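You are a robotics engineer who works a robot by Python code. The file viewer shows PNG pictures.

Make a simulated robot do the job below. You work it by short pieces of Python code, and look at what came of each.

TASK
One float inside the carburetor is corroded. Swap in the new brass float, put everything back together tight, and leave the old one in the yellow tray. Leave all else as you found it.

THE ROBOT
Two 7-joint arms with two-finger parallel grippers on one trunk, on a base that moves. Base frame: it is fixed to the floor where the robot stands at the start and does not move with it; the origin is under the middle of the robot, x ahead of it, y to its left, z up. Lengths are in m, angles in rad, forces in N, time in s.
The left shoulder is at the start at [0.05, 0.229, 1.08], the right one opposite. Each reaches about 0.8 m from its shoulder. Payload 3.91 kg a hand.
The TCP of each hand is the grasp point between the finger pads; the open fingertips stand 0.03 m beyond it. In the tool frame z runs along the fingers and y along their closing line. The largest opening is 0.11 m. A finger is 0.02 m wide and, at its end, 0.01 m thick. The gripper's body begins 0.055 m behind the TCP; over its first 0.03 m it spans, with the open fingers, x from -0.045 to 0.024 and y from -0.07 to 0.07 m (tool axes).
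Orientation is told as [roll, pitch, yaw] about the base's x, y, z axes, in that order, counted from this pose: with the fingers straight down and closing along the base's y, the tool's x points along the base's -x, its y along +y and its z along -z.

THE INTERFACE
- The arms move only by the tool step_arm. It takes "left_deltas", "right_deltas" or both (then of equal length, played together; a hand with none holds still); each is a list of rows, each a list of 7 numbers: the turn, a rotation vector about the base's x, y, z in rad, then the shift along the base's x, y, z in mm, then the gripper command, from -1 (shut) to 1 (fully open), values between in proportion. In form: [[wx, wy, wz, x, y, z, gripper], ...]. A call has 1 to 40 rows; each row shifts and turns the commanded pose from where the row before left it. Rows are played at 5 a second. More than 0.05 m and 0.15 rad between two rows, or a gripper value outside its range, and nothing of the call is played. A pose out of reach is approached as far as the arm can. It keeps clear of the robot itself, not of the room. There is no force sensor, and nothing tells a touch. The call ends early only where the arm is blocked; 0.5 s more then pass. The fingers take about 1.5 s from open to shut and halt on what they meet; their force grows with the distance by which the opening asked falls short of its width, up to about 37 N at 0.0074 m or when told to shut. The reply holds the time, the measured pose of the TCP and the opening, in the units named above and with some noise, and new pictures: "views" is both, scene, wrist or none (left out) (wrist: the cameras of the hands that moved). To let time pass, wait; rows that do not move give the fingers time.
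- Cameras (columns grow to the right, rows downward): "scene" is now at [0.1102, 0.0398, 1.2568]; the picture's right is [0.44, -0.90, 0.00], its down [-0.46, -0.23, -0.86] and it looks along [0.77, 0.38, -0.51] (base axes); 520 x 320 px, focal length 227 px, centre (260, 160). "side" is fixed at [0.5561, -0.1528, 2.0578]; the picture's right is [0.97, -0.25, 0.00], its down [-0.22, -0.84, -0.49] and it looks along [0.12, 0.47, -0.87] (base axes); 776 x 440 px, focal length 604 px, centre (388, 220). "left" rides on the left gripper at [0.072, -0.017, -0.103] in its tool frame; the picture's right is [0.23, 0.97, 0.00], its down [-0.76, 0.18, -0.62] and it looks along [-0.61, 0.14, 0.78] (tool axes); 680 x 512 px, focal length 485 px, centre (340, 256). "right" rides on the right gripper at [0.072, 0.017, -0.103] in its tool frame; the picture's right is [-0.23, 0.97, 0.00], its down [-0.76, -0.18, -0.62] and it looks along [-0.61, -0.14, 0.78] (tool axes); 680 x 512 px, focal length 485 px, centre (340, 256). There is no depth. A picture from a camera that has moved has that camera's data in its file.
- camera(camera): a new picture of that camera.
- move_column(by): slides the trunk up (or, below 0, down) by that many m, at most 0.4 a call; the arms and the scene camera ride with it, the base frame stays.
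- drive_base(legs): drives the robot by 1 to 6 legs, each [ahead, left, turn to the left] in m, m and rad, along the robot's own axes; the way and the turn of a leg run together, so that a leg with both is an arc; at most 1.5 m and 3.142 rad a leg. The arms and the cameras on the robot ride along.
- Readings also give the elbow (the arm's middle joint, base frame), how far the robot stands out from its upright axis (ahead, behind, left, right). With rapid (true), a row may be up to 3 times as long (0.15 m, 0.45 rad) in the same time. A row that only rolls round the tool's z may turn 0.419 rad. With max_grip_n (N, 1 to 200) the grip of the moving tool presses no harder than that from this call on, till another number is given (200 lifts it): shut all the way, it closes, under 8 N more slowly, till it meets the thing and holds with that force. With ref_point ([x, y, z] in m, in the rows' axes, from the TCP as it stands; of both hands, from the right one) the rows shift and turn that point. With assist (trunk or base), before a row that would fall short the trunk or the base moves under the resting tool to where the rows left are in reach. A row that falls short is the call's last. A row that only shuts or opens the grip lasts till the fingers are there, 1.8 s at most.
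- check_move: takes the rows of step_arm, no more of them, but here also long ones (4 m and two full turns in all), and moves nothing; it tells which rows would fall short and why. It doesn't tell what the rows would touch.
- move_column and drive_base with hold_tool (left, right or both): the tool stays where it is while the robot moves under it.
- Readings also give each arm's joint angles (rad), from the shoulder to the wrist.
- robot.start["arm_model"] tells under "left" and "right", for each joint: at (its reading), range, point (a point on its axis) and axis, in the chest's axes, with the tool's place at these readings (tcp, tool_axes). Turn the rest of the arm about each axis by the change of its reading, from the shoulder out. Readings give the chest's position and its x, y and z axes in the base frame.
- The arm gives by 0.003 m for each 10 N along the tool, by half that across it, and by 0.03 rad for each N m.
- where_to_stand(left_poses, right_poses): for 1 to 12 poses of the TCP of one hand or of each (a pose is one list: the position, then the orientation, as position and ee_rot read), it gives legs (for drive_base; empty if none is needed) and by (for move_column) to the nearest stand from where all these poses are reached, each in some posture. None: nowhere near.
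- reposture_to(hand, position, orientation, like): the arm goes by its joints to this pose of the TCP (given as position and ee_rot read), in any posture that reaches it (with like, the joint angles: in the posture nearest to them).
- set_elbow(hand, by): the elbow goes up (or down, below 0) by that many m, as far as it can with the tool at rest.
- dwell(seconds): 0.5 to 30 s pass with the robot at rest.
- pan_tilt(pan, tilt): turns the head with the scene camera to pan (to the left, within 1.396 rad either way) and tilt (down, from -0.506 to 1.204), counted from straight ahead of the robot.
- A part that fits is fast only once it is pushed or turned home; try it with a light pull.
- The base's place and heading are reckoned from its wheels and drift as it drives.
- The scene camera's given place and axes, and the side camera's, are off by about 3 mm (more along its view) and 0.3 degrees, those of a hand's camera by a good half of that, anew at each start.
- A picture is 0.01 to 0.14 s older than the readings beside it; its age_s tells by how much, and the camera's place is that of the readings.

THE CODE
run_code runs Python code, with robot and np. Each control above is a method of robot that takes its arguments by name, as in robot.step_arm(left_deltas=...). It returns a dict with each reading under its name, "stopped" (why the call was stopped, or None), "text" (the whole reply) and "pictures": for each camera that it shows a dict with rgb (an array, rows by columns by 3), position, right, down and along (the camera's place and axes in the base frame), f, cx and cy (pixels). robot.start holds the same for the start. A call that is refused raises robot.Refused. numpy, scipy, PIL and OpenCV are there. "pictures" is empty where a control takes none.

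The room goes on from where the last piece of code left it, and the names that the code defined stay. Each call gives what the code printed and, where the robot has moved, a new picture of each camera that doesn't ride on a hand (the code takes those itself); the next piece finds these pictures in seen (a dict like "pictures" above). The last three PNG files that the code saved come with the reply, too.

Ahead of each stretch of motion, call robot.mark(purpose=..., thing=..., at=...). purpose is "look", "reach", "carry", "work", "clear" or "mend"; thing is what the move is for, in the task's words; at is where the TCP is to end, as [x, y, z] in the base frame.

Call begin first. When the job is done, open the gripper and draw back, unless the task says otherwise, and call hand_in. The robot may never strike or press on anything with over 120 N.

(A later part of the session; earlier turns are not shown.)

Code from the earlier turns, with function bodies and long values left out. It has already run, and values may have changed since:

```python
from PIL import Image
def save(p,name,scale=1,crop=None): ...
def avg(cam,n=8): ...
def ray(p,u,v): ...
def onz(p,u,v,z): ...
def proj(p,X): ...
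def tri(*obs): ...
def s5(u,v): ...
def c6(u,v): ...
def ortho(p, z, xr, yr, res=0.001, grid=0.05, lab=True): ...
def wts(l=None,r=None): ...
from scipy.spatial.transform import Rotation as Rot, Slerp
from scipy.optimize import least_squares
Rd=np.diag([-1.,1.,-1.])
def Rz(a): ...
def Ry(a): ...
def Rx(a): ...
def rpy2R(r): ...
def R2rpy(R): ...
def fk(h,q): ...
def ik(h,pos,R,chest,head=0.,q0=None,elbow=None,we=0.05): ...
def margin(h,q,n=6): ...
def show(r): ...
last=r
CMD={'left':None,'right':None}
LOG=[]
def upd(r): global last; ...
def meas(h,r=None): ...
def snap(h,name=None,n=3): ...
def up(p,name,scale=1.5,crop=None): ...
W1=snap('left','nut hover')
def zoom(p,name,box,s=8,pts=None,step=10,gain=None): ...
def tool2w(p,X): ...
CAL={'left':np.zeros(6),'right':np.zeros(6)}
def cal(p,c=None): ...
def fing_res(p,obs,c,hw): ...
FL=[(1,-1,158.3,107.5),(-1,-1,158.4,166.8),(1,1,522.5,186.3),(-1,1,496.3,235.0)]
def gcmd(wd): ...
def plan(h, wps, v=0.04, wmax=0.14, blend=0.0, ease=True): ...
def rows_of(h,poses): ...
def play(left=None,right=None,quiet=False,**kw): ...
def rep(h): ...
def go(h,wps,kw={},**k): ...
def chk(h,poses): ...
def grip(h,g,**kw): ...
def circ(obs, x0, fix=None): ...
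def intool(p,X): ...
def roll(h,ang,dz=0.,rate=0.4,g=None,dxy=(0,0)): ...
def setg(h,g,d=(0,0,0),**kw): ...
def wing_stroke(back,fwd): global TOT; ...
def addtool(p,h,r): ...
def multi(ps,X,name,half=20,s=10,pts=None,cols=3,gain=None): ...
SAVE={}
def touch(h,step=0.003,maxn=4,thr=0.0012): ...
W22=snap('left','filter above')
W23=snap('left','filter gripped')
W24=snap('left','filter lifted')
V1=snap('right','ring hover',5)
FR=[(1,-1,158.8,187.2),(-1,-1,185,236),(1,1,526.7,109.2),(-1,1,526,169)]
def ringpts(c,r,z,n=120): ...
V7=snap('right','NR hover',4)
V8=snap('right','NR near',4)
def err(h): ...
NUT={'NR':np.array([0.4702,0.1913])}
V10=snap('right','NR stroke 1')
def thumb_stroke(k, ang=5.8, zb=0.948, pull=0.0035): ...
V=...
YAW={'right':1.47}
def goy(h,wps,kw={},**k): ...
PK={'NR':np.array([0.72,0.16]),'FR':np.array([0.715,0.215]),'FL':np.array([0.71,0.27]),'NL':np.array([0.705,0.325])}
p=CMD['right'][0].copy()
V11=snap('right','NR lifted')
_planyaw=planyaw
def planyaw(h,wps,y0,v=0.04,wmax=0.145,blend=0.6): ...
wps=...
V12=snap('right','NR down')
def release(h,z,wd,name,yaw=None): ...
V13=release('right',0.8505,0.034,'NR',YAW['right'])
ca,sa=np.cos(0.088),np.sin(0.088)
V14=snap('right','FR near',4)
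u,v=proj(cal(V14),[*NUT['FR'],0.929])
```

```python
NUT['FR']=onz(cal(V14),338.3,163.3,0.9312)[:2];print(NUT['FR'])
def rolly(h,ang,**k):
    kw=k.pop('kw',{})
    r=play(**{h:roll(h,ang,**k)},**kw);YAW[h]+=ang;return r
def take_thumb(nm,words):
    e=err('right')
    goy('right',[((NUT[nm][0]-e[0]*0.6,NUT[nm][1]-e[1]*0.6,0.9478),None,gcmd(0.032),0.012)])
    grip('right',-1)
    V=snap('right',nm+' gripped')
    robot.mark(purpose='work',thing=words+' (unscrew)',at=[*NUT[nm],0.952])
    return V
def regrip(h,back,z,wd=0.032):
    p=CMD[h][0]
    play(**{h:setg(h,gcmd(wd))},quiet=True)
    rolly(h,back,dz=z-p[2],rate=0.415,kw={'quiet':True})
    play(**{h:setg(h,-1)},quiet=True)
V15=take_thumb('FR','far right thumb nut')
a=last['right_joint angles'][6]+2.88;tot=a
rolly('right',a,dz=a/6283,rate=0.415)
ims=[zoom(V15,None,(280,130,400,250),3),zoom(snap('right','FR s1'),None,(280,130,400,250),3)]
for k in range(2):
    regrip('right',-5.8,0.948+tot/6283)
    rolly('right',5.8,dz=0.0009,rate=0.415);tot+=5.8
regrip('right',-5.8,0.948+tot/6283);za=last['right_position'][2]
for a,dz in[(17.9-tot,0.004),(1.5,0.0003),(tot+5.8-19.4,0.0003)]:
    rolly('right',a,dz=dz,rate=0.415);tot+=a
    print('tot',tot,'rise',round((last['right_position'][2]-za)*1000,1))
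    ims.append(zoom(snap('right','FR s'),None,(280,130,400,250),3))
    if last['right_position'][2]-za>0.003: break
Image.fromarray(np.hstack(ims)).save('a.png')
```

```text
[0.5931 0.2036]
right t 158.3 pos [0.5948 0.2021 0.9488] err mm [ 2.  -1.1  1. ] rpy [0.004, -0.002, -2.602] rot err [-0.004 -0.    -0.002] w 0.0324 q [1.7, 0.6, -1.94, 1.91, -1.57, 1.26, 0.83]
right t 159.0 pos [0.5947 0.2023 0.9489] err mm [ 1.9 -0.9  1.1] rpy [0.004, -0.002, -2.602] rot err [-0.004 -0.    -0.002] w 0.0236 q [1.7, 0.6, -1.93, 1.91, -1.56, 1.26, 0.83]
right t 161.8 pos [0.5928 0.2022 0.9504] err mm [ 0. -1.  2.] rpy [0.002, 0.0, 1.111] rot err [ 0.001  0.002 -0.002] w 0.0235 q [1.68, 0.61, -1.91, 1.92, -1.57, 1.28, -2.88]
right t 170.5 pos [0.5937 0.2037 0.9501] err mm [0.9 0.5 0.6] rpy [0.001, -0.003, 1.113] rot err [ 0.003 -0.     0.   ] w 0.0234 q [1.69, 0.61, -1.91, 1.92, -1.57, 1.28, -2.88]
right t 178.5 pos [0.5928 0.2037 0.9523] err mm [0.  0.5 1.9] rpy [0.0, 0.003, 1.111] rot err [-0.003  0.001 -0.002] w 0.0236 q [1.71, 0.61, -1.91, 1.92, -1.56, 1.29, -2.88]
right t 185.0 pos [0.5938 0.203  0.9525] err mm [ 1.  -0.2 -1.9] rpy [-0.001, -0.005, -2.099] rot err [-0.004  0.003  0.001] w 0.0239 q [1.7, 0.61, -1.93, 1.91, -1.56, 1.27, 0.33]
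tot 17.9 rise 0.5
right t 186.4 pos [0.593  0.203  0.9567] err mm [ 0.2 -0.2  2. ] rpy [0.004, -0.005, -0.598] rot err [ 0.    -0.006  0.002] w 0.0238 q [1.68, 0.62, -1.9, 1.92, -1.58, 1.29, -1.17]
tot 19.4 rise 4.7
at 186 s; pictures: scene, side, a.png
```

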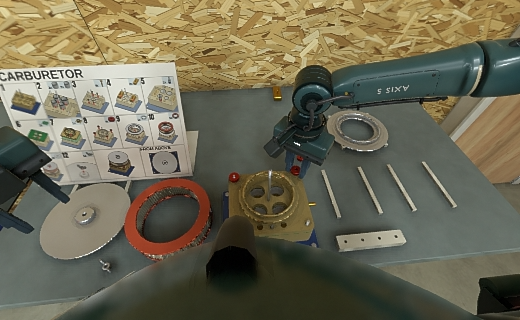

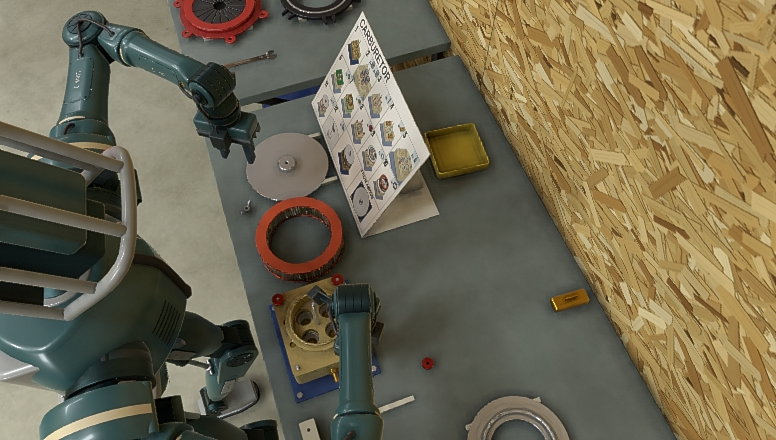

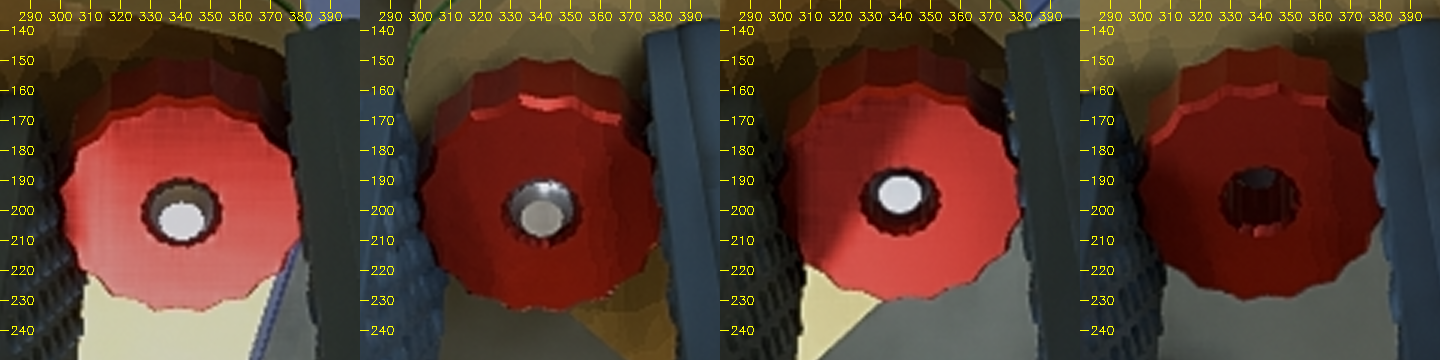

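```python
def park_thumb(nm,words,via,yaw):
    SAVE[nm+'_off']=dict(p=CMD['right'][0].copy(),m=meas('right'),pic=LOG[-1],yaw=YAW['right'])
    robot.mark(purpose='carry',thing=words,at=[*PK[nm],0.851])
    p=CMD['right'][0].copy();y0=YAW['right']
    wps=[((p[0],p[1],0.978),None,None,0.011)]+via+[((*PK[nm],0.90),yaw+0.1*np.sign(y0-yaw)),((*PK[nm],0.868),yaw),((*PK[nm],0.8475),None,None,0.007)]
    goy('right',wps,blend=0.4)
    if last['right_position'][2]>0.8525: touch('right')
    robot.mark(purpose='clear',thing=words,at=[*PK[nm],0.88])
    return release('right',0.8492,0.034,nm,YAW['right'])
V16=park_thumb('FR','far right thumb nut',[((0.69,0.213,0.975),-0.9)],-1.2)
robot.mark(purpose='reach',thing='far left thumb nut',at=[*NUT['FL'],0.948])
goy('right',[((*PK['FR'],0.875),None,None,0.02),((0.705,0.23,0.96),-1.4),((0.63,0.33,0.995),-1.7),((*NUT['FL'],0.974),-1.9)])
V17=snap('right','FL near',4)
u,v=proj(cal(V17),[*NUT['FL'],0.929])
Image.fromarray(np.hstack([zoom(V16,None,(270,130,410,270),5),zoom(V17,None,(u-70,v-70,u+70,v+70),5,proj(cal(V17),[[*NUT['FL'],0.9312]]))])).save('a.png')
```

```text
right t 189.0 pos [0.7161 0.2144 0.8517] err mm [ 1.1 -0.6  4.2] rpy [0.002, -0.004, -1.198] rot err [-0.003 -0.003  0.002] w 0.0238 q [1.46, 0.35, -1.93, 1.21, -1.53, 1.16, -0.98]
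right t 189.8 pos [0.7161 0.215  0.8515] err mm [1.1 0.  2.3] rpy [0.003, -0.004, -1.198] rot err [-0.003 -0.004  0.002] w 0.0335 q [1.46, 0.35, -1.93, 1.22, -1.53, 1.16, -0.98]
right t 192.2 pos [0.5841 0.3443 0.9778] err mm [ 3.  -1.3  3.8] rpy [0.008, -0.003, -1.899] rot err [-0.005 -0.007  0.001] w 0.0335 q [1.74, 0.17, -1.87, 1.64, -1.43, 1.3, 0.27]
at 192 s; pictures: scene, side, a.png
```

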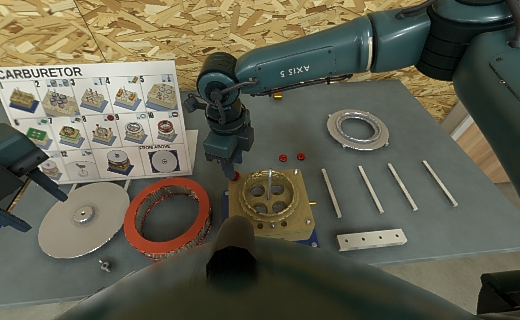

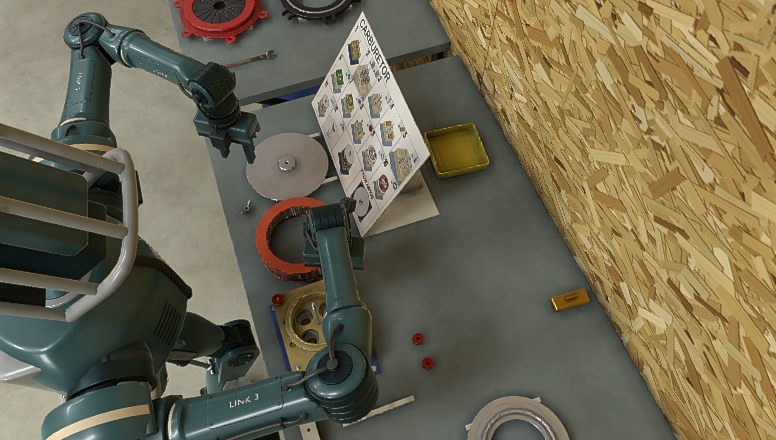

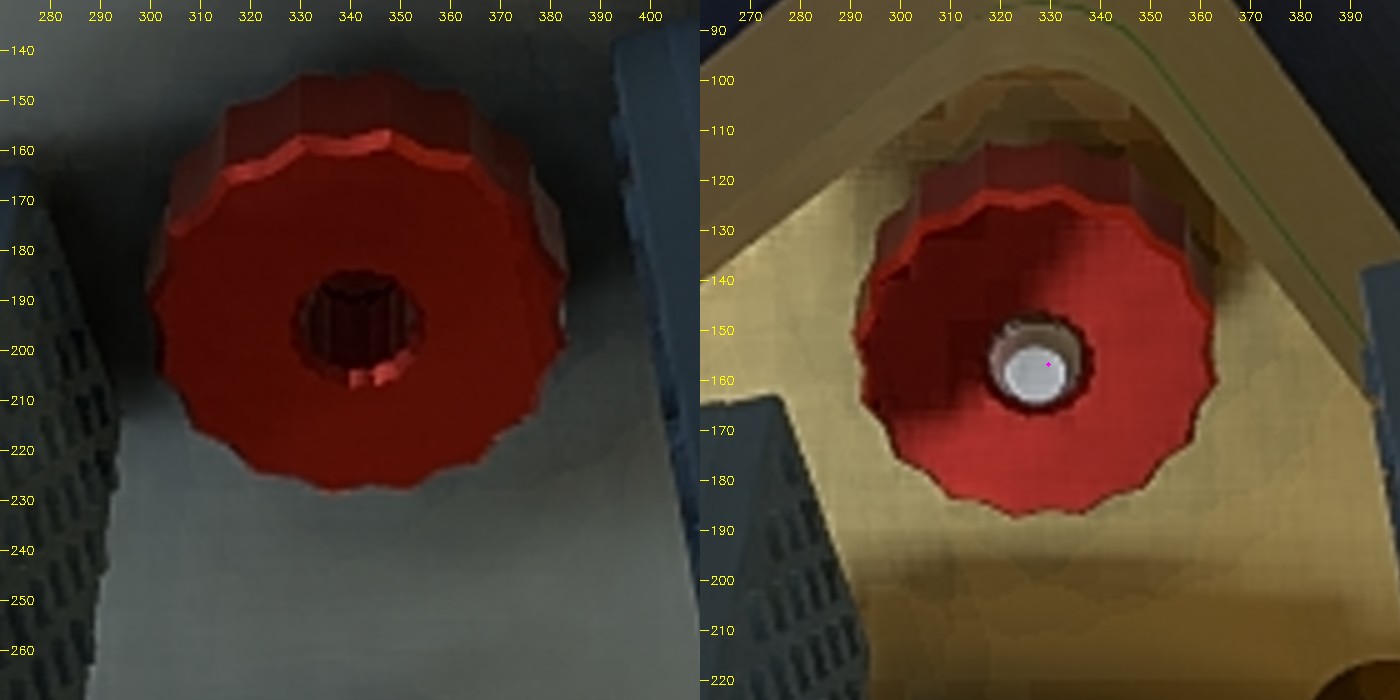

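```python
r=robot.camera(camera='right');print(r.keys(),r['text'])
for p in LOG[-12:]:
    if p['hand']=='right':
        o=intool(p,p['position']);A=np.array([p['right'],p['down'],p['along']])@p['R']
        print(p['name'],o*1000,A[2])
```

```text
dict_keys(['stopped', 'text', 'taken', 'pictures']) taken
NR stroke [  71.4512   17.0586 -102.9766] [-0.6073 -0.1422  0.7816]
NR stroke [  73.7679   16.4533 -103.1613] [-0.6077 -0.1417  0.7814]
NR lifted [  74.2066   17.4265 -102.5396] [-0.6066 -0.1417  0.7822]
NR down [  72.8369   17.9462 -102.4639] [-0.6054 -0.1423  0.7832]
NR released [  72.3291   17.6088 -101.8625] [-0.6068 -0.1427  0.782 ]
FR near [  72.1953   16.668  -103.0227] [-0.6068 -0.142   0.7821]
FR gripped [  72.092    15.7385 -103.6823] [-0.6062 -0.1415  0.7827]
FR s1 [  72.2947   17.0725 -101.1661] [-0.6071 -0.1424  0.7818]
FR s [  70.8379   16.6166 -102.6721] [-0.6065 -0.1408  0.7825]
FR s [  72.8471   16.9866 -103.0984] [-0.6062 -0.1403  0.7829]
FR released [  71.1671   16.6036 -104.1362] [-0.6052 -0.1416  0.7833]
FL near [  72.2762   16.9899 -102.9847] [-0.6085 -0.1414  0.7808]
at 192 s; pictures: none, as the robot has not moved
```

```python
import time
print(last['text'])
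NOM={}
for h in('left','right'):
    os_=[];As=[]
    for p in LOG:
        if p['hand']==h:
            os_.append(intool(p,p['position']));As.append((np.array([p['right'],p['down'],p['along']])@p['R']).T)
    NOM[h]=(np.median(os_,0),Rot.from_matrix(np.array(As)).mean().as_matrix());print(h,NOM[h][0]*1000,np.std(os_,0)*1000,NOM[h][1].T)
def frompic(p,h):
    A=Rot.from_matrix(np.array([p['right'],p['down'],p['along']]).T).as_matrix()
    R=A@NOM[h][1].T;return np.array(p['position'])-R@NOM[h][0],R
for i in range(4):
    p=robot.camera(camera='right')['pictures']['right'];print(frompic(p,'right')[0],p['age_s']);time.sleep(0.3)
```

```text
clock: 192.2
left_position: [0.4413, 0.6204, 1.0591]
left_ee_rot: [0.001, -0.001, -2.083]
left_width: 0.0459
left_joint angles: [1.578, 1.459, -1.382, 2.379, -1.428, 1.703, 1.904]
left_elbow: [0.2303, 0.8302, 1.2062]
right_position: [0.5841, 0.3443, 0.9778]
right_ee_rot: [0.008, -0.003, -1.899]
right_width: 0.0335
right_joint angles: [1.737, 0.166, -1.869, 1.642, -1.426, 1.299, 0.274]
right_elbow: [0.5478, 0.0558, 1.2498]
right joints allow a turn about the tool's z of: [2.793, -3.142]
trunk travel left (down, up): [-0.424, 0.079]
robot x, y, heading: [0.1696, 0.2874, 0.082]
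stands out: [0.486, 0.295, 0.598, 0.32]
chest position: [0.1707, 0.2888, 1.2014]
chest axes: [[0.9964, 0.0851, 0.0], [-0.0851, 0.9964, -0.0001], [0.0, 0.0001, 1.0]]
head pan, tilt: [-0.099, 0.878]
left [  73.0627  -16.5611 -103.1297] [0.9238 0.7266 0.6583] [[ 0.227   0.9739 -0.0004]
 [-0.7615  0.1772 -0.6235]
 [-0.6072  0.1418  0.7818]]
right [  72.2947   16.9866 -102.9847] [0.9608 0.5588 0.7043] [[-0.227   0.9739  0.0007]
 [-0.7617 -0.1772 -0.6232]
 [-0.6068 -0.142   0.782 ]]
[0.5841 0.344  0.9779] 0.039
[0.5841 0.344  0.9779] 0.039
[0.5841 0.344  0.9779] 0.039
[0.5841 0.344  0.9779] 0.039
at 192 s; pictures: none, as the robot has not moved
```

```python
NOM['left']=(np.array([0.0723,-0.0168,-0.103]),NOM['left'][1]);NOM['right']=(np.array([0.0723,0.0168,-0.103]),NOM['right'][1])
for p in LOG: p['tcp'],p['R']=frompic(p,p['hand'])
for h,P_,F_ in(('left',W1,FL),('right',V1,FR)):
    s=least_squares(lambda x:np.r_[fing_res(P_,F_,x[:6],x[6])/0.6,x[:3]/0.0017,x[3:6]/0.003],np.r_[np.zeros(6),0.01]);CAL[h]=s.x[:6];print(h,s.x*1000)
def snap(h,name=None,n=3):
    time.sleep(0.3)
    p=avg(h,n);p['hand']=h;p['tcp'],p['R']=frompic(p,h);p['w']=last[h+'_width'];p['name']=name;p['q']=last[h+'_joint angles']
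    LOG.append(p);return p
def now(h):
    time.sleep(0.3)
    return frompic(robot.camera(camera=h)['pictures'][h],h)
def sync(h,rot=True):
    p,R=now(h);CMD[h][0]=p
    if rot: CMD[h][1]=R
    return p
print('NR',tri((cal(V7),336.2,124.8),(cal(V8),338.9,163.8)),'FR',onz(cal(V14),338.3,163.3,0.9312))
NUT['FL']=onz(cal(V17),326.9,159.2,0.9312)[:2];print('FL',NUT['FL'])
def take_thumb(nm,words):
    sync('right')
    goy('right',[((*NUT[nm],0.9482),None,gcmd(0.032),0.012)])
    grip('right',-1)
    V=snap('right',nm+' gripped');print(V['tcp'])
    robot.mark(purpose='work',thing=words+' (unscrew)',at=[*NUT[nm],0.952])
    return V
def unscrew(nm,words):
    V=take_thumb(nm,words);zb=CMD['right'][0][2]
    a=min(5.8,last['right_joint angles'][6]+2.88);tot=a
    rolly('right',a,dz=a/6283,rate=0.415)
    ims=[zoom(V,None,(280,130,400,250),3),zoom(snap('right',nm+' s1'),None,(280,130,400,250),3)]
    while 19.7-tot>5.8:
        regrip('right',-5.8,zb+tot/6283)
        rolly('right',5.8,dz=0.0009,rate=0.415);tot+=5.8
    a=max(19.7-tot,1.5)
    regrip('right',-a,zb+tot/6283);za=now('right')[0][2]
    rolly('right',a,dz=0.0045,rate=0.415);tot+=a
    V=snap('right',nm+' free');print('tot',tot,'rise',round((V['tcp'][2]-za)*1000,1))
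    ims.append(zoom(V,None,(280,130,400,250),3))
    Image.fromarray(np.hstack(ims)).save('a.png')
unscrew('FL','far left thumb nut')
```

```text
left [-0.8152 -0.6804  1.803   1.6492 -0.0007 -1.4147  9.5153]
right [-0.9425 -0.1448  3.1988  0.1199  0.195  -1.0696  9.5013]
NR (array([0.4699, 0.191 , 0.9338]), [0.0005, 0.0005]) FR [0.5922 0.2027 0.9312]
FL [0.5797 0.3441]
right t 193.3 pos [0.5766 0.3456 0.9483] err mm [-3.1  1.5  0.1] rpy [-0.004, 0.005, -1.899] rot err [0.006 0.002 0.001] w 0.0326 q [1.68, 0.16, -1.9, 1.65, -1.48, 1.25, 0.3]
right t 194.1 pos [0.5793 0.3449 0.9482] err mm [-0.4  0.8 -0. ] rpy [0.005, 0.004, -1.901] rot err [ 0.002 -0.006 -0.001] w 0.0236 q [1.69, 0.16, -1.9, 1.65, -1.48, 1.25, 0.3]
[0.5795 0.3443 0.9479]
right t 196.4 pos [0.5785 0.3471 0.9487] err mm [-1.2  3.  -0. ] rpy [-0.013, -0.005, 1.277] rot err [ 0.001 -0.014 -0.003] w 0.0236 q [1.64, 0.17, -1.85, 1.64, -1.54, 1.29, -2.87]
right t 204.6 pos [0.5797 0.3451 0.9499] err mm [0.  1.  0.3] rpy [-0.011, 0.0, 1.261] rot err [-0.003 -0.011 -0.019] w 0.0233 q [1.62, 0.17, -1.84, 1.65, -1.55, 1.31, -2.85]
right t 213.0 pos [0.5801 0.3468 0.9498] err mm [ 0.4  2.7 -0.7] rpy [-0.007, -0.004, 1.268] rot err [ 0.002 -0.008 -0.012] w 0.0231 q [1.63, 0.17, -1.84, 1.65, -1.54, 1.31, -2.86]
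right t 220.1 pos [0.5791 0.3475 0.955 ] err mm [-0.6  3.4 -0.1] rpy [-0.015, -0.004, 1.277] rot err [-0.    -0.016 -0.003] w 0.0238 q [1.63, 0.17, -1.82, 1.65, -1.55, 1.32, -2.86]
tot 19.7 rise 3.6
at 220 s; pictures: scene, side, a.png
```

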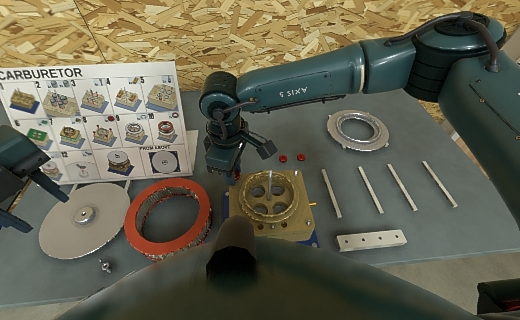

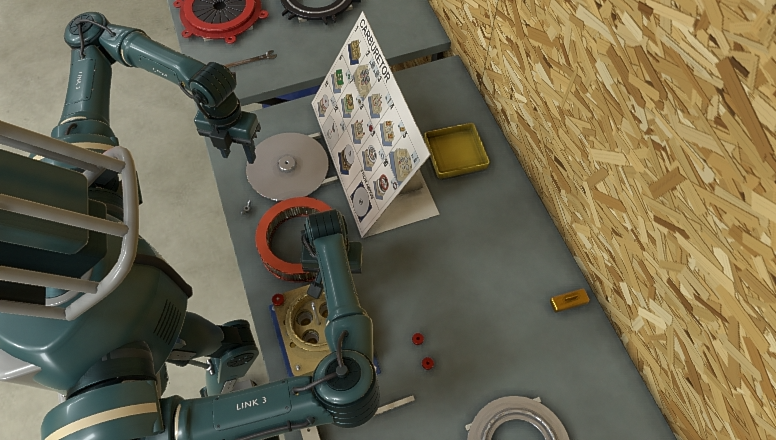

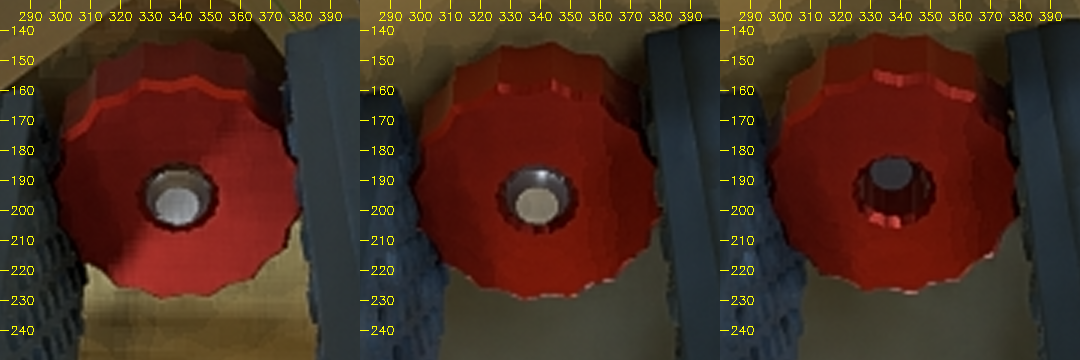

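```python
for i,p in enumerate(LOG):
    z=p['R'][:,2];yaw=np.arctan2(-p['R'][1,0],-p['R'][0,0])
    print(i,p['hand'][0],p['name'].ljust(16),(p['tcp']*1000).round(1),'tilt',(z[:2]*1000).round(1),'yaw',round(yaw,3))
```

```text
0 l nut hover        [ 530.2  269.6 1129.6] tilt [-4.1  1.6] yaw 0.07
1 l nut near         [ 528.5  269.  1069.5] tilt [-1.  -4.7] yaw -1.346
2 l nut gripped      [ 524.9  268.3 1040.8] tilt [-3.1  1.2] yaw -1.37
3 l nut half turn    [ 526.3  268.2 1041.7] tilt [-5.1 -2.4] yaw 1.773
4 l nut turn 2       [ 525.   269.1 1041.8] tilt [-2.4 -1.5] yaw -1.805
5 l regrip open      [ 525.5  268.7 1040.5] tilt [-3.   0.9] yaw -1.366
6 l nut turn 3       [ 526.   269.  1042.1] tilt [-1.5 -1.2] yaw 1.774
7 l nut turn 4       [ 524.7  268.2 1041.9] tilt [ 1.4 -1.5] yaw -1.806
8 l nut turn 5       [ 524.2  268.9 1043. ] tilt [-6.7 -1.8] yaw -2.342
9 l nut turn 6       [ 525.8  269.  1043.5] tilt [-0.3 -1.2] yaw 1.78
10 l nut turn 7       [ 526.7  269.3 1043.9] tilt [-3.8 -4.8] yaw -1.804
11 l nut turn 8       [ 525.9  268.3 1049.3] tilt [-3.3  0.4] yaw -1.797
12 l nut lifted       [ 527.4  269.4 1075.6] tilt [-3.5 -0.8] yaw -1.8
13 l nut down         [417.8 621.  852.5] tilt [-1.8  0.2] yaw -1.801
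14 l nut down2        [416.7 621.6 850. ] tilt [-1.   0.2] yaw -1.802
15 l nut down3        [416.7 621.6 849.9] tilt [1.1 0.9] yaw -1.802
16 l nut released     [416.8 621.5 849.9] tilt [1.1 0.8] yaw -1.802
17 l lid open         [ 525.4  268.9 1029.7] tilt [-1.9  1.1] yaw -2.083
18 l lid gripped      [ 527.1  267.  1028. ] tilt [-0.2  1.6] yaw -2.083
19 l lid lifted       [ 527.8  266.3 1082.8] tilt [-0.1  0.8] yaw -2.082
20 l lid down         [530.  713.3 865.2] tilt [-1.6  2.5] yaw -2.082
21 l lid released     [528.2 713.1 865. ] tilt [2.1 4. ] yaw -2.082
22 l filter above     [ 453.1  307.1 1045.6] tilt [-3.2  7.1] yaw -2.081
23 l filter gripped   [453.6 310.7 996. ] tilt [-2.1  3.7] yaw -2.084
24 l filter lifted    [ 455.1  310.8 1096.6] tilt [-2.9 -0.8] yaw -2.081
25 l filter released  [450.4 542.2 871.3] tilt [-0.6 -2. ] yaw -2.082
26 r ring hover       [ 458.   265.7 1079.8] tilt [-3.7 -0.2] yaw -1.551
27 r ring near        [430.4 269.6 985.2] tilt [241.   -0.3] yaw -1.57
28 r ring gripped     [437.4 268.2 972.9] tilt [249.7   3.5] yaw -1.563
29 r ring lifted      [436.8 267.  997.7] tilt [238.2   4. ] yaw -1.572
30 r ring down        [754.1 -42.2 861.1] tilt [244.9   0.3] yaw -1.572
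31 r ring released    [754.1 -41.9 861.4] tilt [245.6   1.4] yaw -1.572
32 r NR hover         [ 472.   189.1 1008.1] tilt [ 0.9 -3.4] yaw -3.099
33 r NR near          [469.3 191.3 973.2] tilt [-3.8 -0.8] yaw 1.952
34 r NR gripped       [470.4 189.9 948.8] tilt [-2.1 -1.7] yaw 1.955
35 r NR stroke 1      [469.5 189.4 949.4] tilt [-5.3 -0.1] yaw 1.474
36 r NR stroke        [468.7 189.6 951. ] tilt [-6.9 -1.7] yaw 1.467
37 r NR stroke        [470.  189.7 951.9] tilt [-3.8 -4.1] yaw 1.47
38 r NR stroke        [471.3 189.6 956.4] tilt [-3.4  0.2] yaw 1.472
39 r NR lifted        [469.2 189.4 980.1] tilt [-0.5  0.4] yaw 1.468
40 r NR down          [720.6 160.9 850.1] tilt [ 0.3 -0.1] yaw -0.202
41 r NR released      [720.5 160.5 851.7] tilt [ 1.7 -1.7] yaw -0.2
42 r FR near          [594.2 202.9 974.5] tilt [ 1.1 -4. ] yaw -2.606
43 r FR gripped       [594.1 203.1 949.5] tilt [ 1.1 -3.8] yaw -2.601
44 r FR s1            [592.6 202.3 948.6] tilt [-0.4  0.3] yaw 1.112
45 r FR s             [593.1 201.8 952.1] tilt [-2.  -4.1] yaw -2.099
46 r FR s             [592.7 203.7 956.7] tilt [6.5 2.4] yaw -0.597
47 r FR released      [716.3 214.1 852.5] tilt [ 4.2 -0.5] yaw -1.198
48 r FL near          [584.3 344.  977.9] tilt [ 6.  -7.3] yaw -1.898
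49 r FL gripped       [579.5 344.3 947.9] tilt [4.  3.5] yaw -1.902
50 r FL s1            [578.4 347.2 949.8] tilt [12.8  1.9] yaw 1.277
51 r FL free          [579.2 348.1 953.5] tilt [16.1  1.3] yaw 1.279
at 220 s; pictures: none, as the robot has not moved
```

```python
B=LOG[48]['R'].T@rpy2R([0,0,-1.9])
CMD['right'][1]=CMD['right'][1]@B
CMD['right'][0]=CMD['right'][0]+[-0.0015,0.0018,0]
ZS=0.9335
NUT['FL']=np.array([0.5795,0.3458]);NUT['NL']=np.array([0.4565,0.3342])
V18=park_thumb('FL','far left thumb nut',[((0.61,0.345,0.99),1.1),((0.69,0.28,0.975),0.3)],-0.2)
robot.mark(purpose='reach',thing='near left thumb nut',at=[*NUT['NL'],0.948])
goy('right',[((*PK['FL'],0.875),None,None,0.02),((0.70,0.29,0.97),-0.4),((0.62,0.37,1.02),-0.7),((0.49,0.365,1.02),-1.0),((*NUT['NL'],1.0),-1.2),((*NUT['NL'],0.974),-1.3,None,0.02)])
V19=snap('right','NL near',4)
u,v=proj(cal(V19),[*NUT['NL'],0.931])
Image.fromarray(np.hstack([zoom(V18,None,(270,130,410,270),5),zoom(V19,None,(u-70,v-70,u+70,v+70),5,proj(cal(V19),[[*NUT['NL'],ZS]]))])).save('a.png')
```

```text
right t 223.7 pos [0.7096 0.2696 0.8501] err mm [-0.4 -0.4  2.6] rpy [0.001, -0.004, -0.198] rot err [ 0.    -0.004  0.002] w 0.0238 q [1.43, 0.21, -1.92, 1.12, -1.54, 1.17, -1.92]
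right t 224.4 pos [0.7098 0.269  0.8498] err mm [-0.2 -1.   0.6] rpy [-0.002, 0.0, -0.2] rot err [-0.002  0.     0.   ] w 0.0334 q [1.43, 0.21, -1.92, 1.12, -1.53, 1.18, -1.93]
right t 227.8 pos [0.4565 0.3321 0.9715] err mm [ 0.  -2.1 -2.5] rpy [0.002, -0.001, -1.299] rot err [-0.    -0.002  0.001] w 0.0338 q [1.82, 0.13, -1.92, 2.07, -1.5, 1.19, 0.12]
at 228 s; pictures: scene, side, a.png
```

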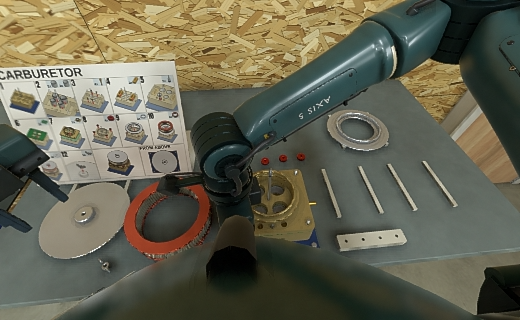

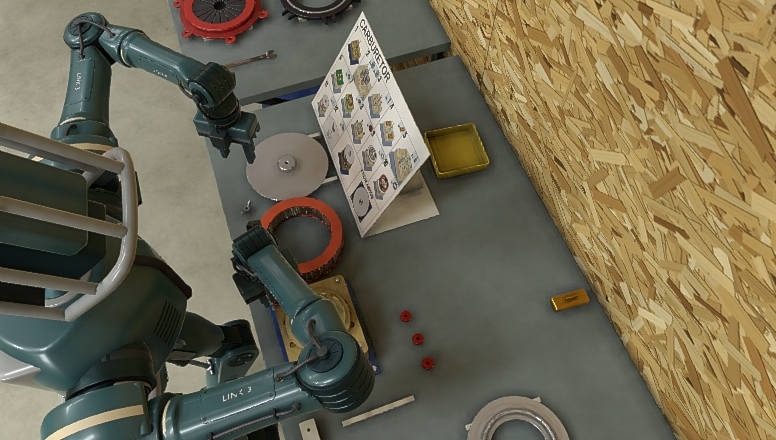

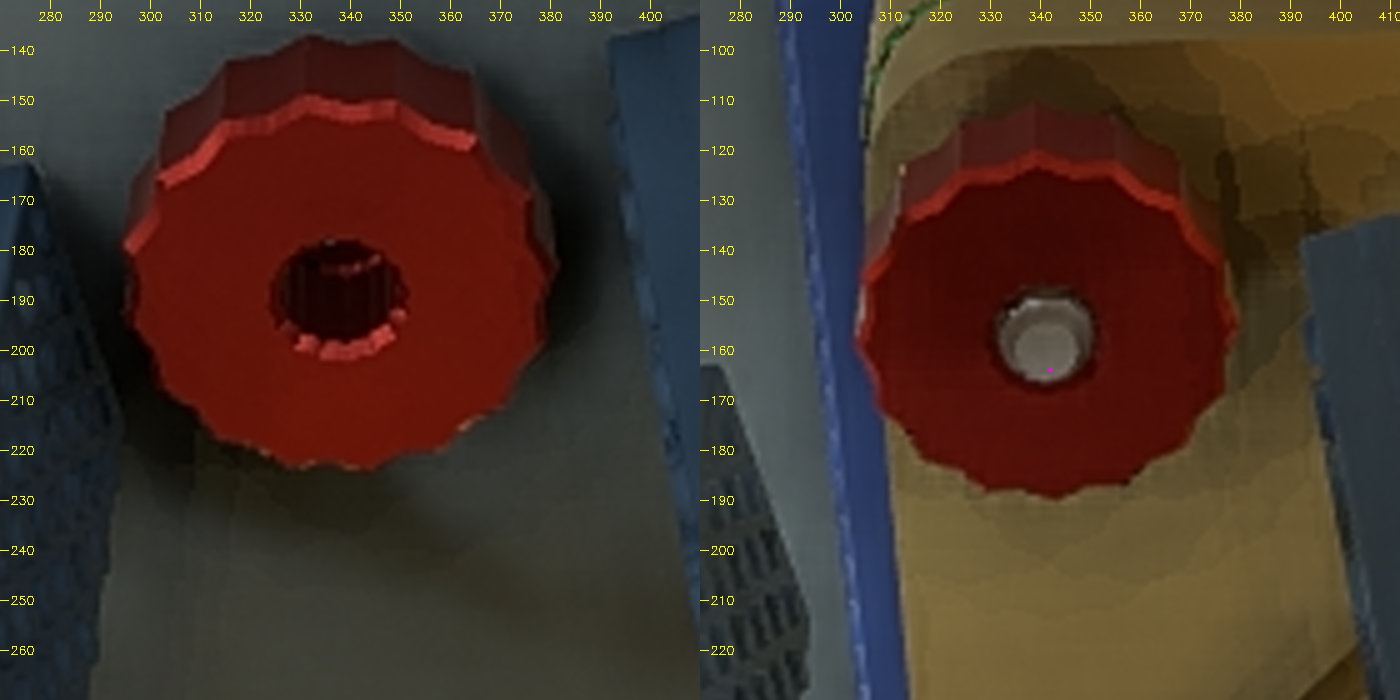

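```python
NUT['NL']=onz(cal(V19),341.1,159.5,ZS)[:2];print(NUT['NL'],V19['tcp'],last['chest position'])
def sync(h,gain=0.6):
    p=(now(h)[0]+meas(h)[0])/2
    CMD[h][0]=CMD[h][0]+gain*(p-CMD[h][0]);return p
unscrew('NL','near left thumb nut')
```

```text
[0.4562 0.3358] [0.4558 0.3331 0.9704] [0.1709, 0.2888, 1.2045]
right t 229.2 pos [0.4564 0.3361 0.9481] err mm [ 0.2  0.3 -0.1] rpy [0.002, -0.003, -1.299] rot err [-0.002 -0.003  0.001] w 0.0329 q [1.77, 0.11, -1.96, 2.04, -1.55, 1.16, 0.13]
right t 230.0 pos [0.4564 0.3361 0.9482] err mm [ 0.2  0.3 -0. ] rpy [0.002, -0.003, -1.299] rot err [-0.002 -0.003  0.001] w 0.0236 q [1.77, 0.11, -1.96, 2.04, -1.55, 1.16, 0.13]
[0.4562 0.335  0.9483]
right t 232.2 pos [0.4577 0.3336 0.9487] err mm [ 1.5 -2.2  0. ] rpy [-0.001, 0.008, 1.712] rot err [-0.008 -0.002 -0.002] w 0.0236 q [1.76, 0.12, -1.94, 2.05, -1.56, 1.18, -2.88]
right t 240.1 pos [0.4553 0.3353 0.9517] err mm [-0.9 -0.5  2.1] rpy [-0.003, 0.0, 1.711] rot err [ 0.    -0.003 -0.003] w 0.0235 q [1.76, 0.12, -1.93, 2.05, -1.56, 1.19, -2.88]
right t 248.0 pos [0.456  0.3371 0.9525] err mm [-0.2  1.3  2. ] rpy [-0.002, -0.001, 1.714] rot err [ 0.001 -0.002 -0.   ] w 0.0232 q [1.75, 0.12, -1.93, 2.04, -1.57, 1.19, -2.88]
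right t 255.8 pos [0.4562 0.3364 0.9558] err mm [0.  0.6 0.8] rpy [-0.006, -0.003, 1.713] rot err [ 0.004 -0.006 -0.001] w 0.0237 q [1.74, 0.13, -1.92, 2.05, -1.57, 1.2, -2.88]
tot 19.7 rise 3.4
at 256 s; pictures: scene, side, a.png
```

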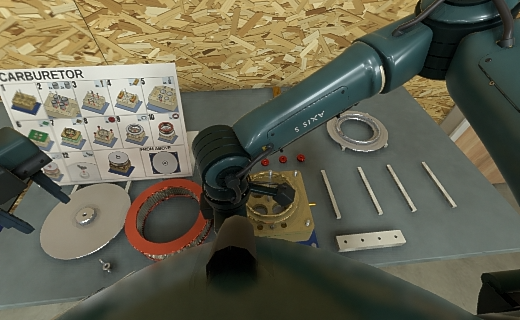

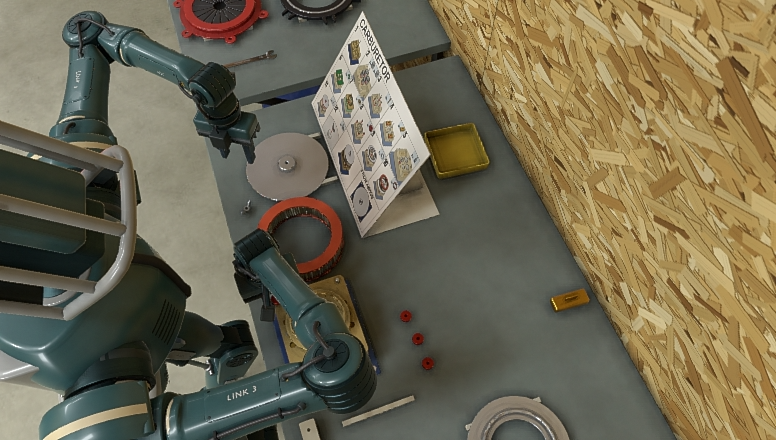

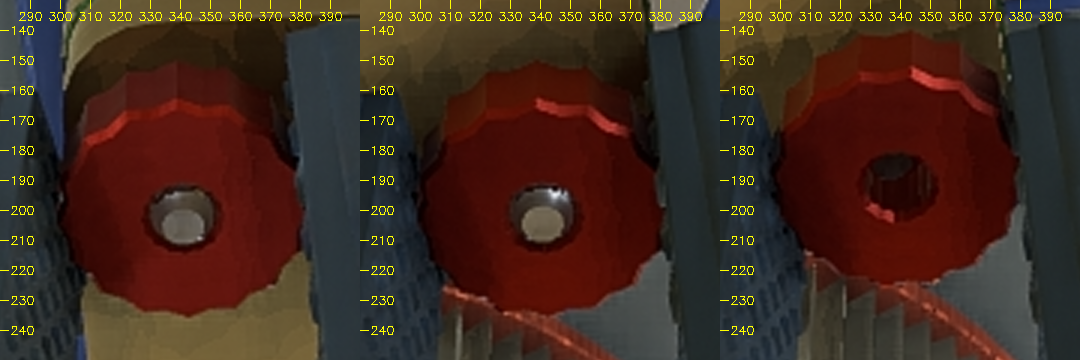

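```python
V20=park_thumb('NL','near left thumb nut',[((0.46,0.345,1.01),1.6),((0.60,0.365,1.01),0.9),((0.69,0.33,0.975),0.4)],0.0)
TH=0.088;ex=np.array([np.cos(TH),np.sin(TH),0]);ey=np.array([-np.sin(TH),np.cos(TH),0])
CC=np.array([0.5249,0.2684,0])
t=np.radians(15);Rh=Rz(TH)@Rx(t)@Rd;f=Rh[:,2]
HG=CC-0.0585*ey+[0,0,0.951]
robot.mark(purpose='reach',thing='top cover (air horn)',at=HG.tolist())
path=plan('right',[((*PK['NL'],0.88),None,None,0.02),((0.70,0.30,0.98),0.03),((0.62,0.19,1.03),Rz(TH)@Rx(t*0.7)@Rd),(HG-0.075*f,Rh,gcmd(0.03)),(HG-0.045*f,Rh,None,0.025)],v=0.04,blend=0.7)
print(chk('right',path+[[HG,Rh,0]]))
play(right=path)
V21=snap('right','horn near',4);save(V21,'a.png',2);save(V10,'b.png',1.5)
```

```text
right t 259.9 pos [0.7052 0.3244 0.8526] err mm [ 0.2 -0.6  5.1] rpy [-0.004, 0.0, 0.0] rot err [-0.004  0.     0.   ] w 0.0237 q [1.5, 0.01, -2.08, 0.98, -1.34, 1.12, -2.13]
  down 0.0 z 0.8526 err 8.1
right t 261.0 pos [0.7043 0.3252 0.8518] err mm [-0.7  0.2  2.6] rpy [0.002, -0.002, 0.001] rot err [ 0.002 -0.002  0.001] w 0.0336 q [1.5, 0.02, -2.08, 1.0, -1.34, 1.1, -2.11]
every row is in reach
right t 264.0 pos [0.5292 0.1978 0.9957] err mm [-1.9 -0.7  1.2] rpy [0.262, 0.001, 0.089] rot err [0.    0.001 0.001] w 0.0298 q [1.87, 0.83, -2.0, 2.22, -1.46, 1.04, -1.83]
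at 264 s; pictures: scene, side, a.png, b.png
```

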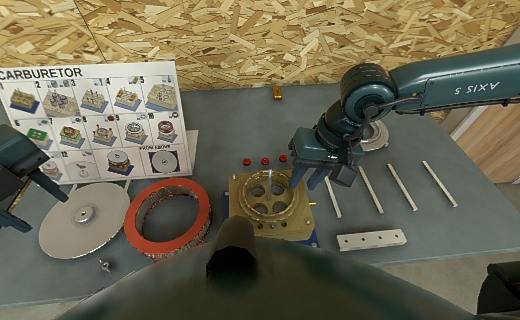

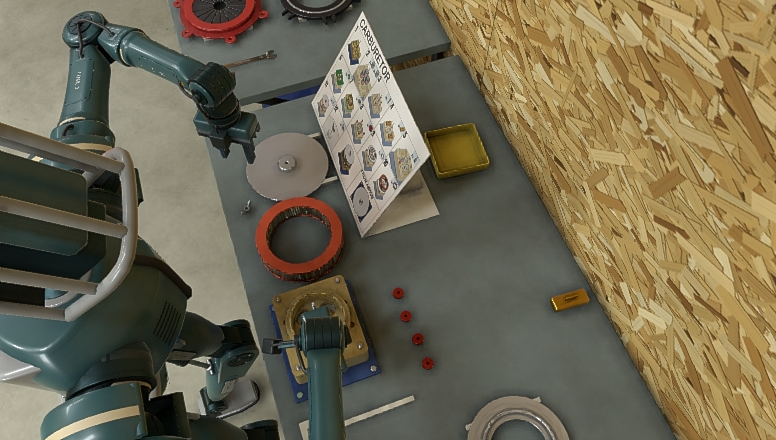

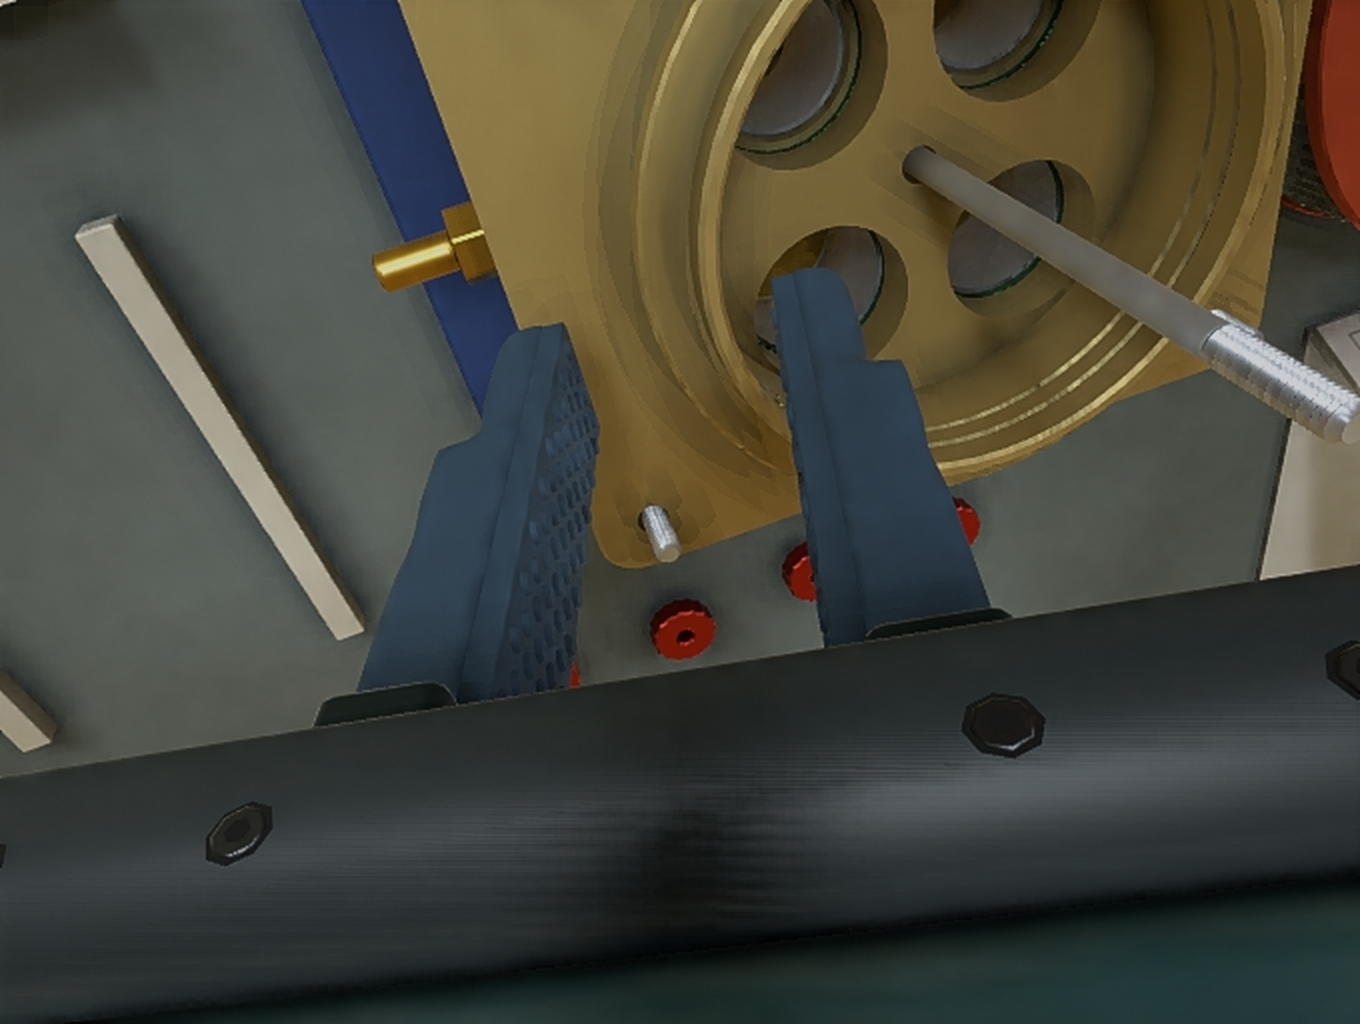

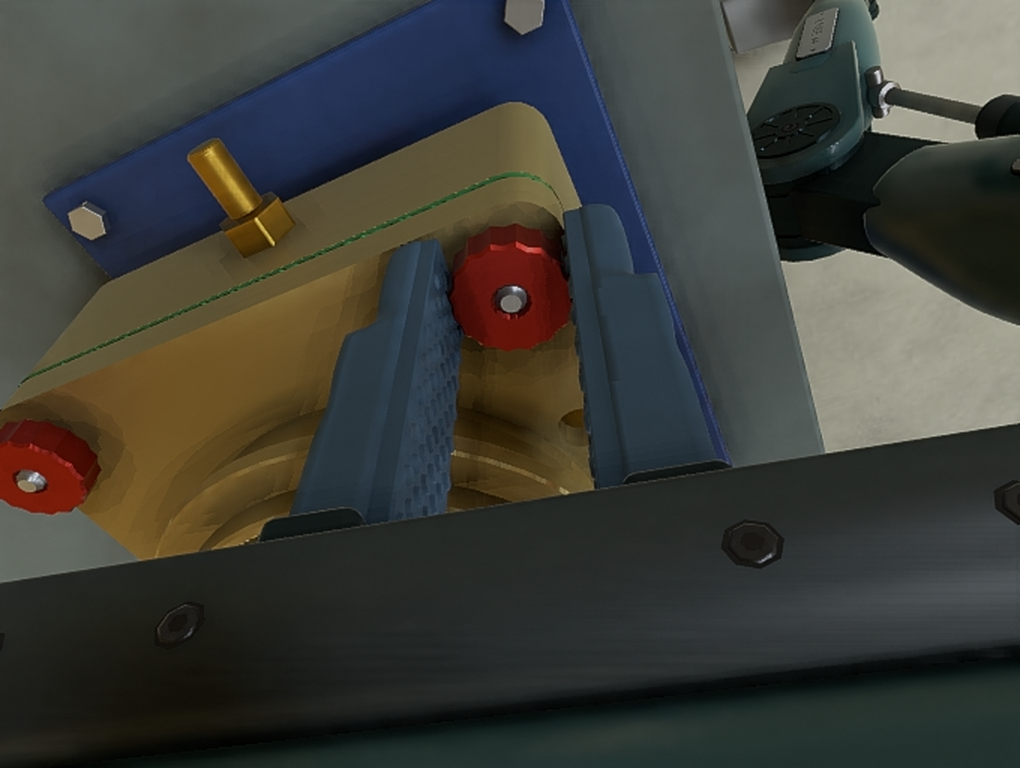

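```python
v=cal(V21)
print('stud foot',tri((v,459.5,82),(cal(V1),473,19.5),(cal(W22),507.3,112),(cal(W23),537.5,162.5)))
print('stud top',tri((v,678,215),(cal(V1),542.3,99.5),(cal(W24),537.5,172),(cal(W22),595.5,242)))
pts=np.vstack([ringpts(CC,r,z) for r,z in[(0.051,0.947),(0.0553,0.947),(0.063,0.940)]])
zoom(V21,'a.png',(280,0,680,300),3.4,proj(v,pts),step=20)
```

```text
stud foot (array([0.5249, 0.2679, 0.9174]), [0.0004, 0.0012, 0.0002, 0.0011])
stud top (array([0.5245, 0.2682, 1.0252]), [0.0006, 0.0011, 0.0009, 0.0006])
at 264 s; pictures: a.png
```

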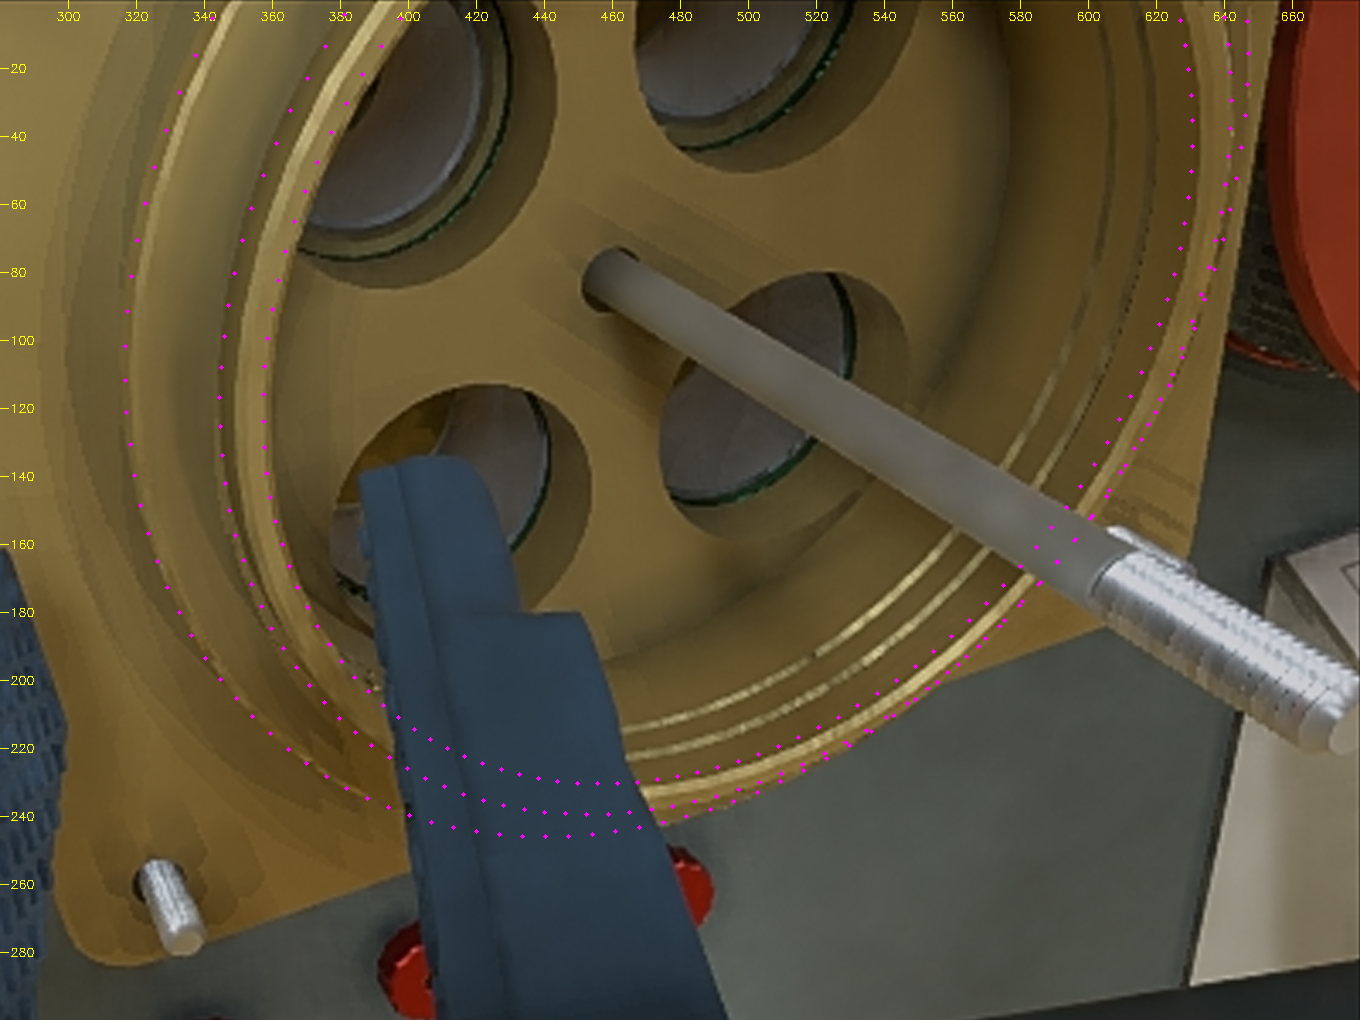

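```python
HG=CC-0.0596*ey+[0,0,0.9528]
sync('right',0.5)
go('right',[(HG,Rh,None,0.012)])
grip('right',-1)
V22=snap('right','horn gripped',4)
SAVE['horn_on']=dict(p=CMD['right'][0].copy(),R=Rh.copy(),m=meas('right'),pic=V22)
robot.mark(purpose='carry',thing='top cover (air horn)',at=[0.61,-0.018,0.876])
p=CMD['right'][0].copy()
go('right',[(p+[0,0,0.012],None,None,0.004)])
V23=snap('right','horn lifted 12',4);print(V22['tcp'],V23['tcp'])
save(V22,'a.png',1.5);save(V23,'b.png',1.5)
```

```text
right t 265.7 pos [0.5291 0.2098 0.9546] err mm [-1.   0.8  1.8] rpy [0.262, 0.001, 0.089] rot err [0.    0.001 0.001] w 0.0295 q [1.77, 0.76, -2.05, 2.18, -1.59, 0.95, -1.78]
right t 266.9 pos [0.5306 0.2088 0.9536] err mm [ 0.5 -0.2  0.8] rpy [0.254, 0.002, 0.087] rot err [-0.008  0.001 -0.001] w 0.0131 q [1.77, 0.76, -2.05, 2.18, -1.59, 0.96, -1.77]
right t 268.2 pos [0.5299 0.2121 0.9636] err mm [-0.2  3.1 -1.2] rpy [0.252, 0.005, 0.091] rot err [-0.01   0.004  0.003] w 0.0137 q [1.79, 0.76, -2.04, 2.19, -1.56, 0.98, -1.77]
[0.5289 0.2092 0.953 ] [0.5296 0.2118 0.9635]
at 268 s; pictures: scene, side, a.png, b.png
```

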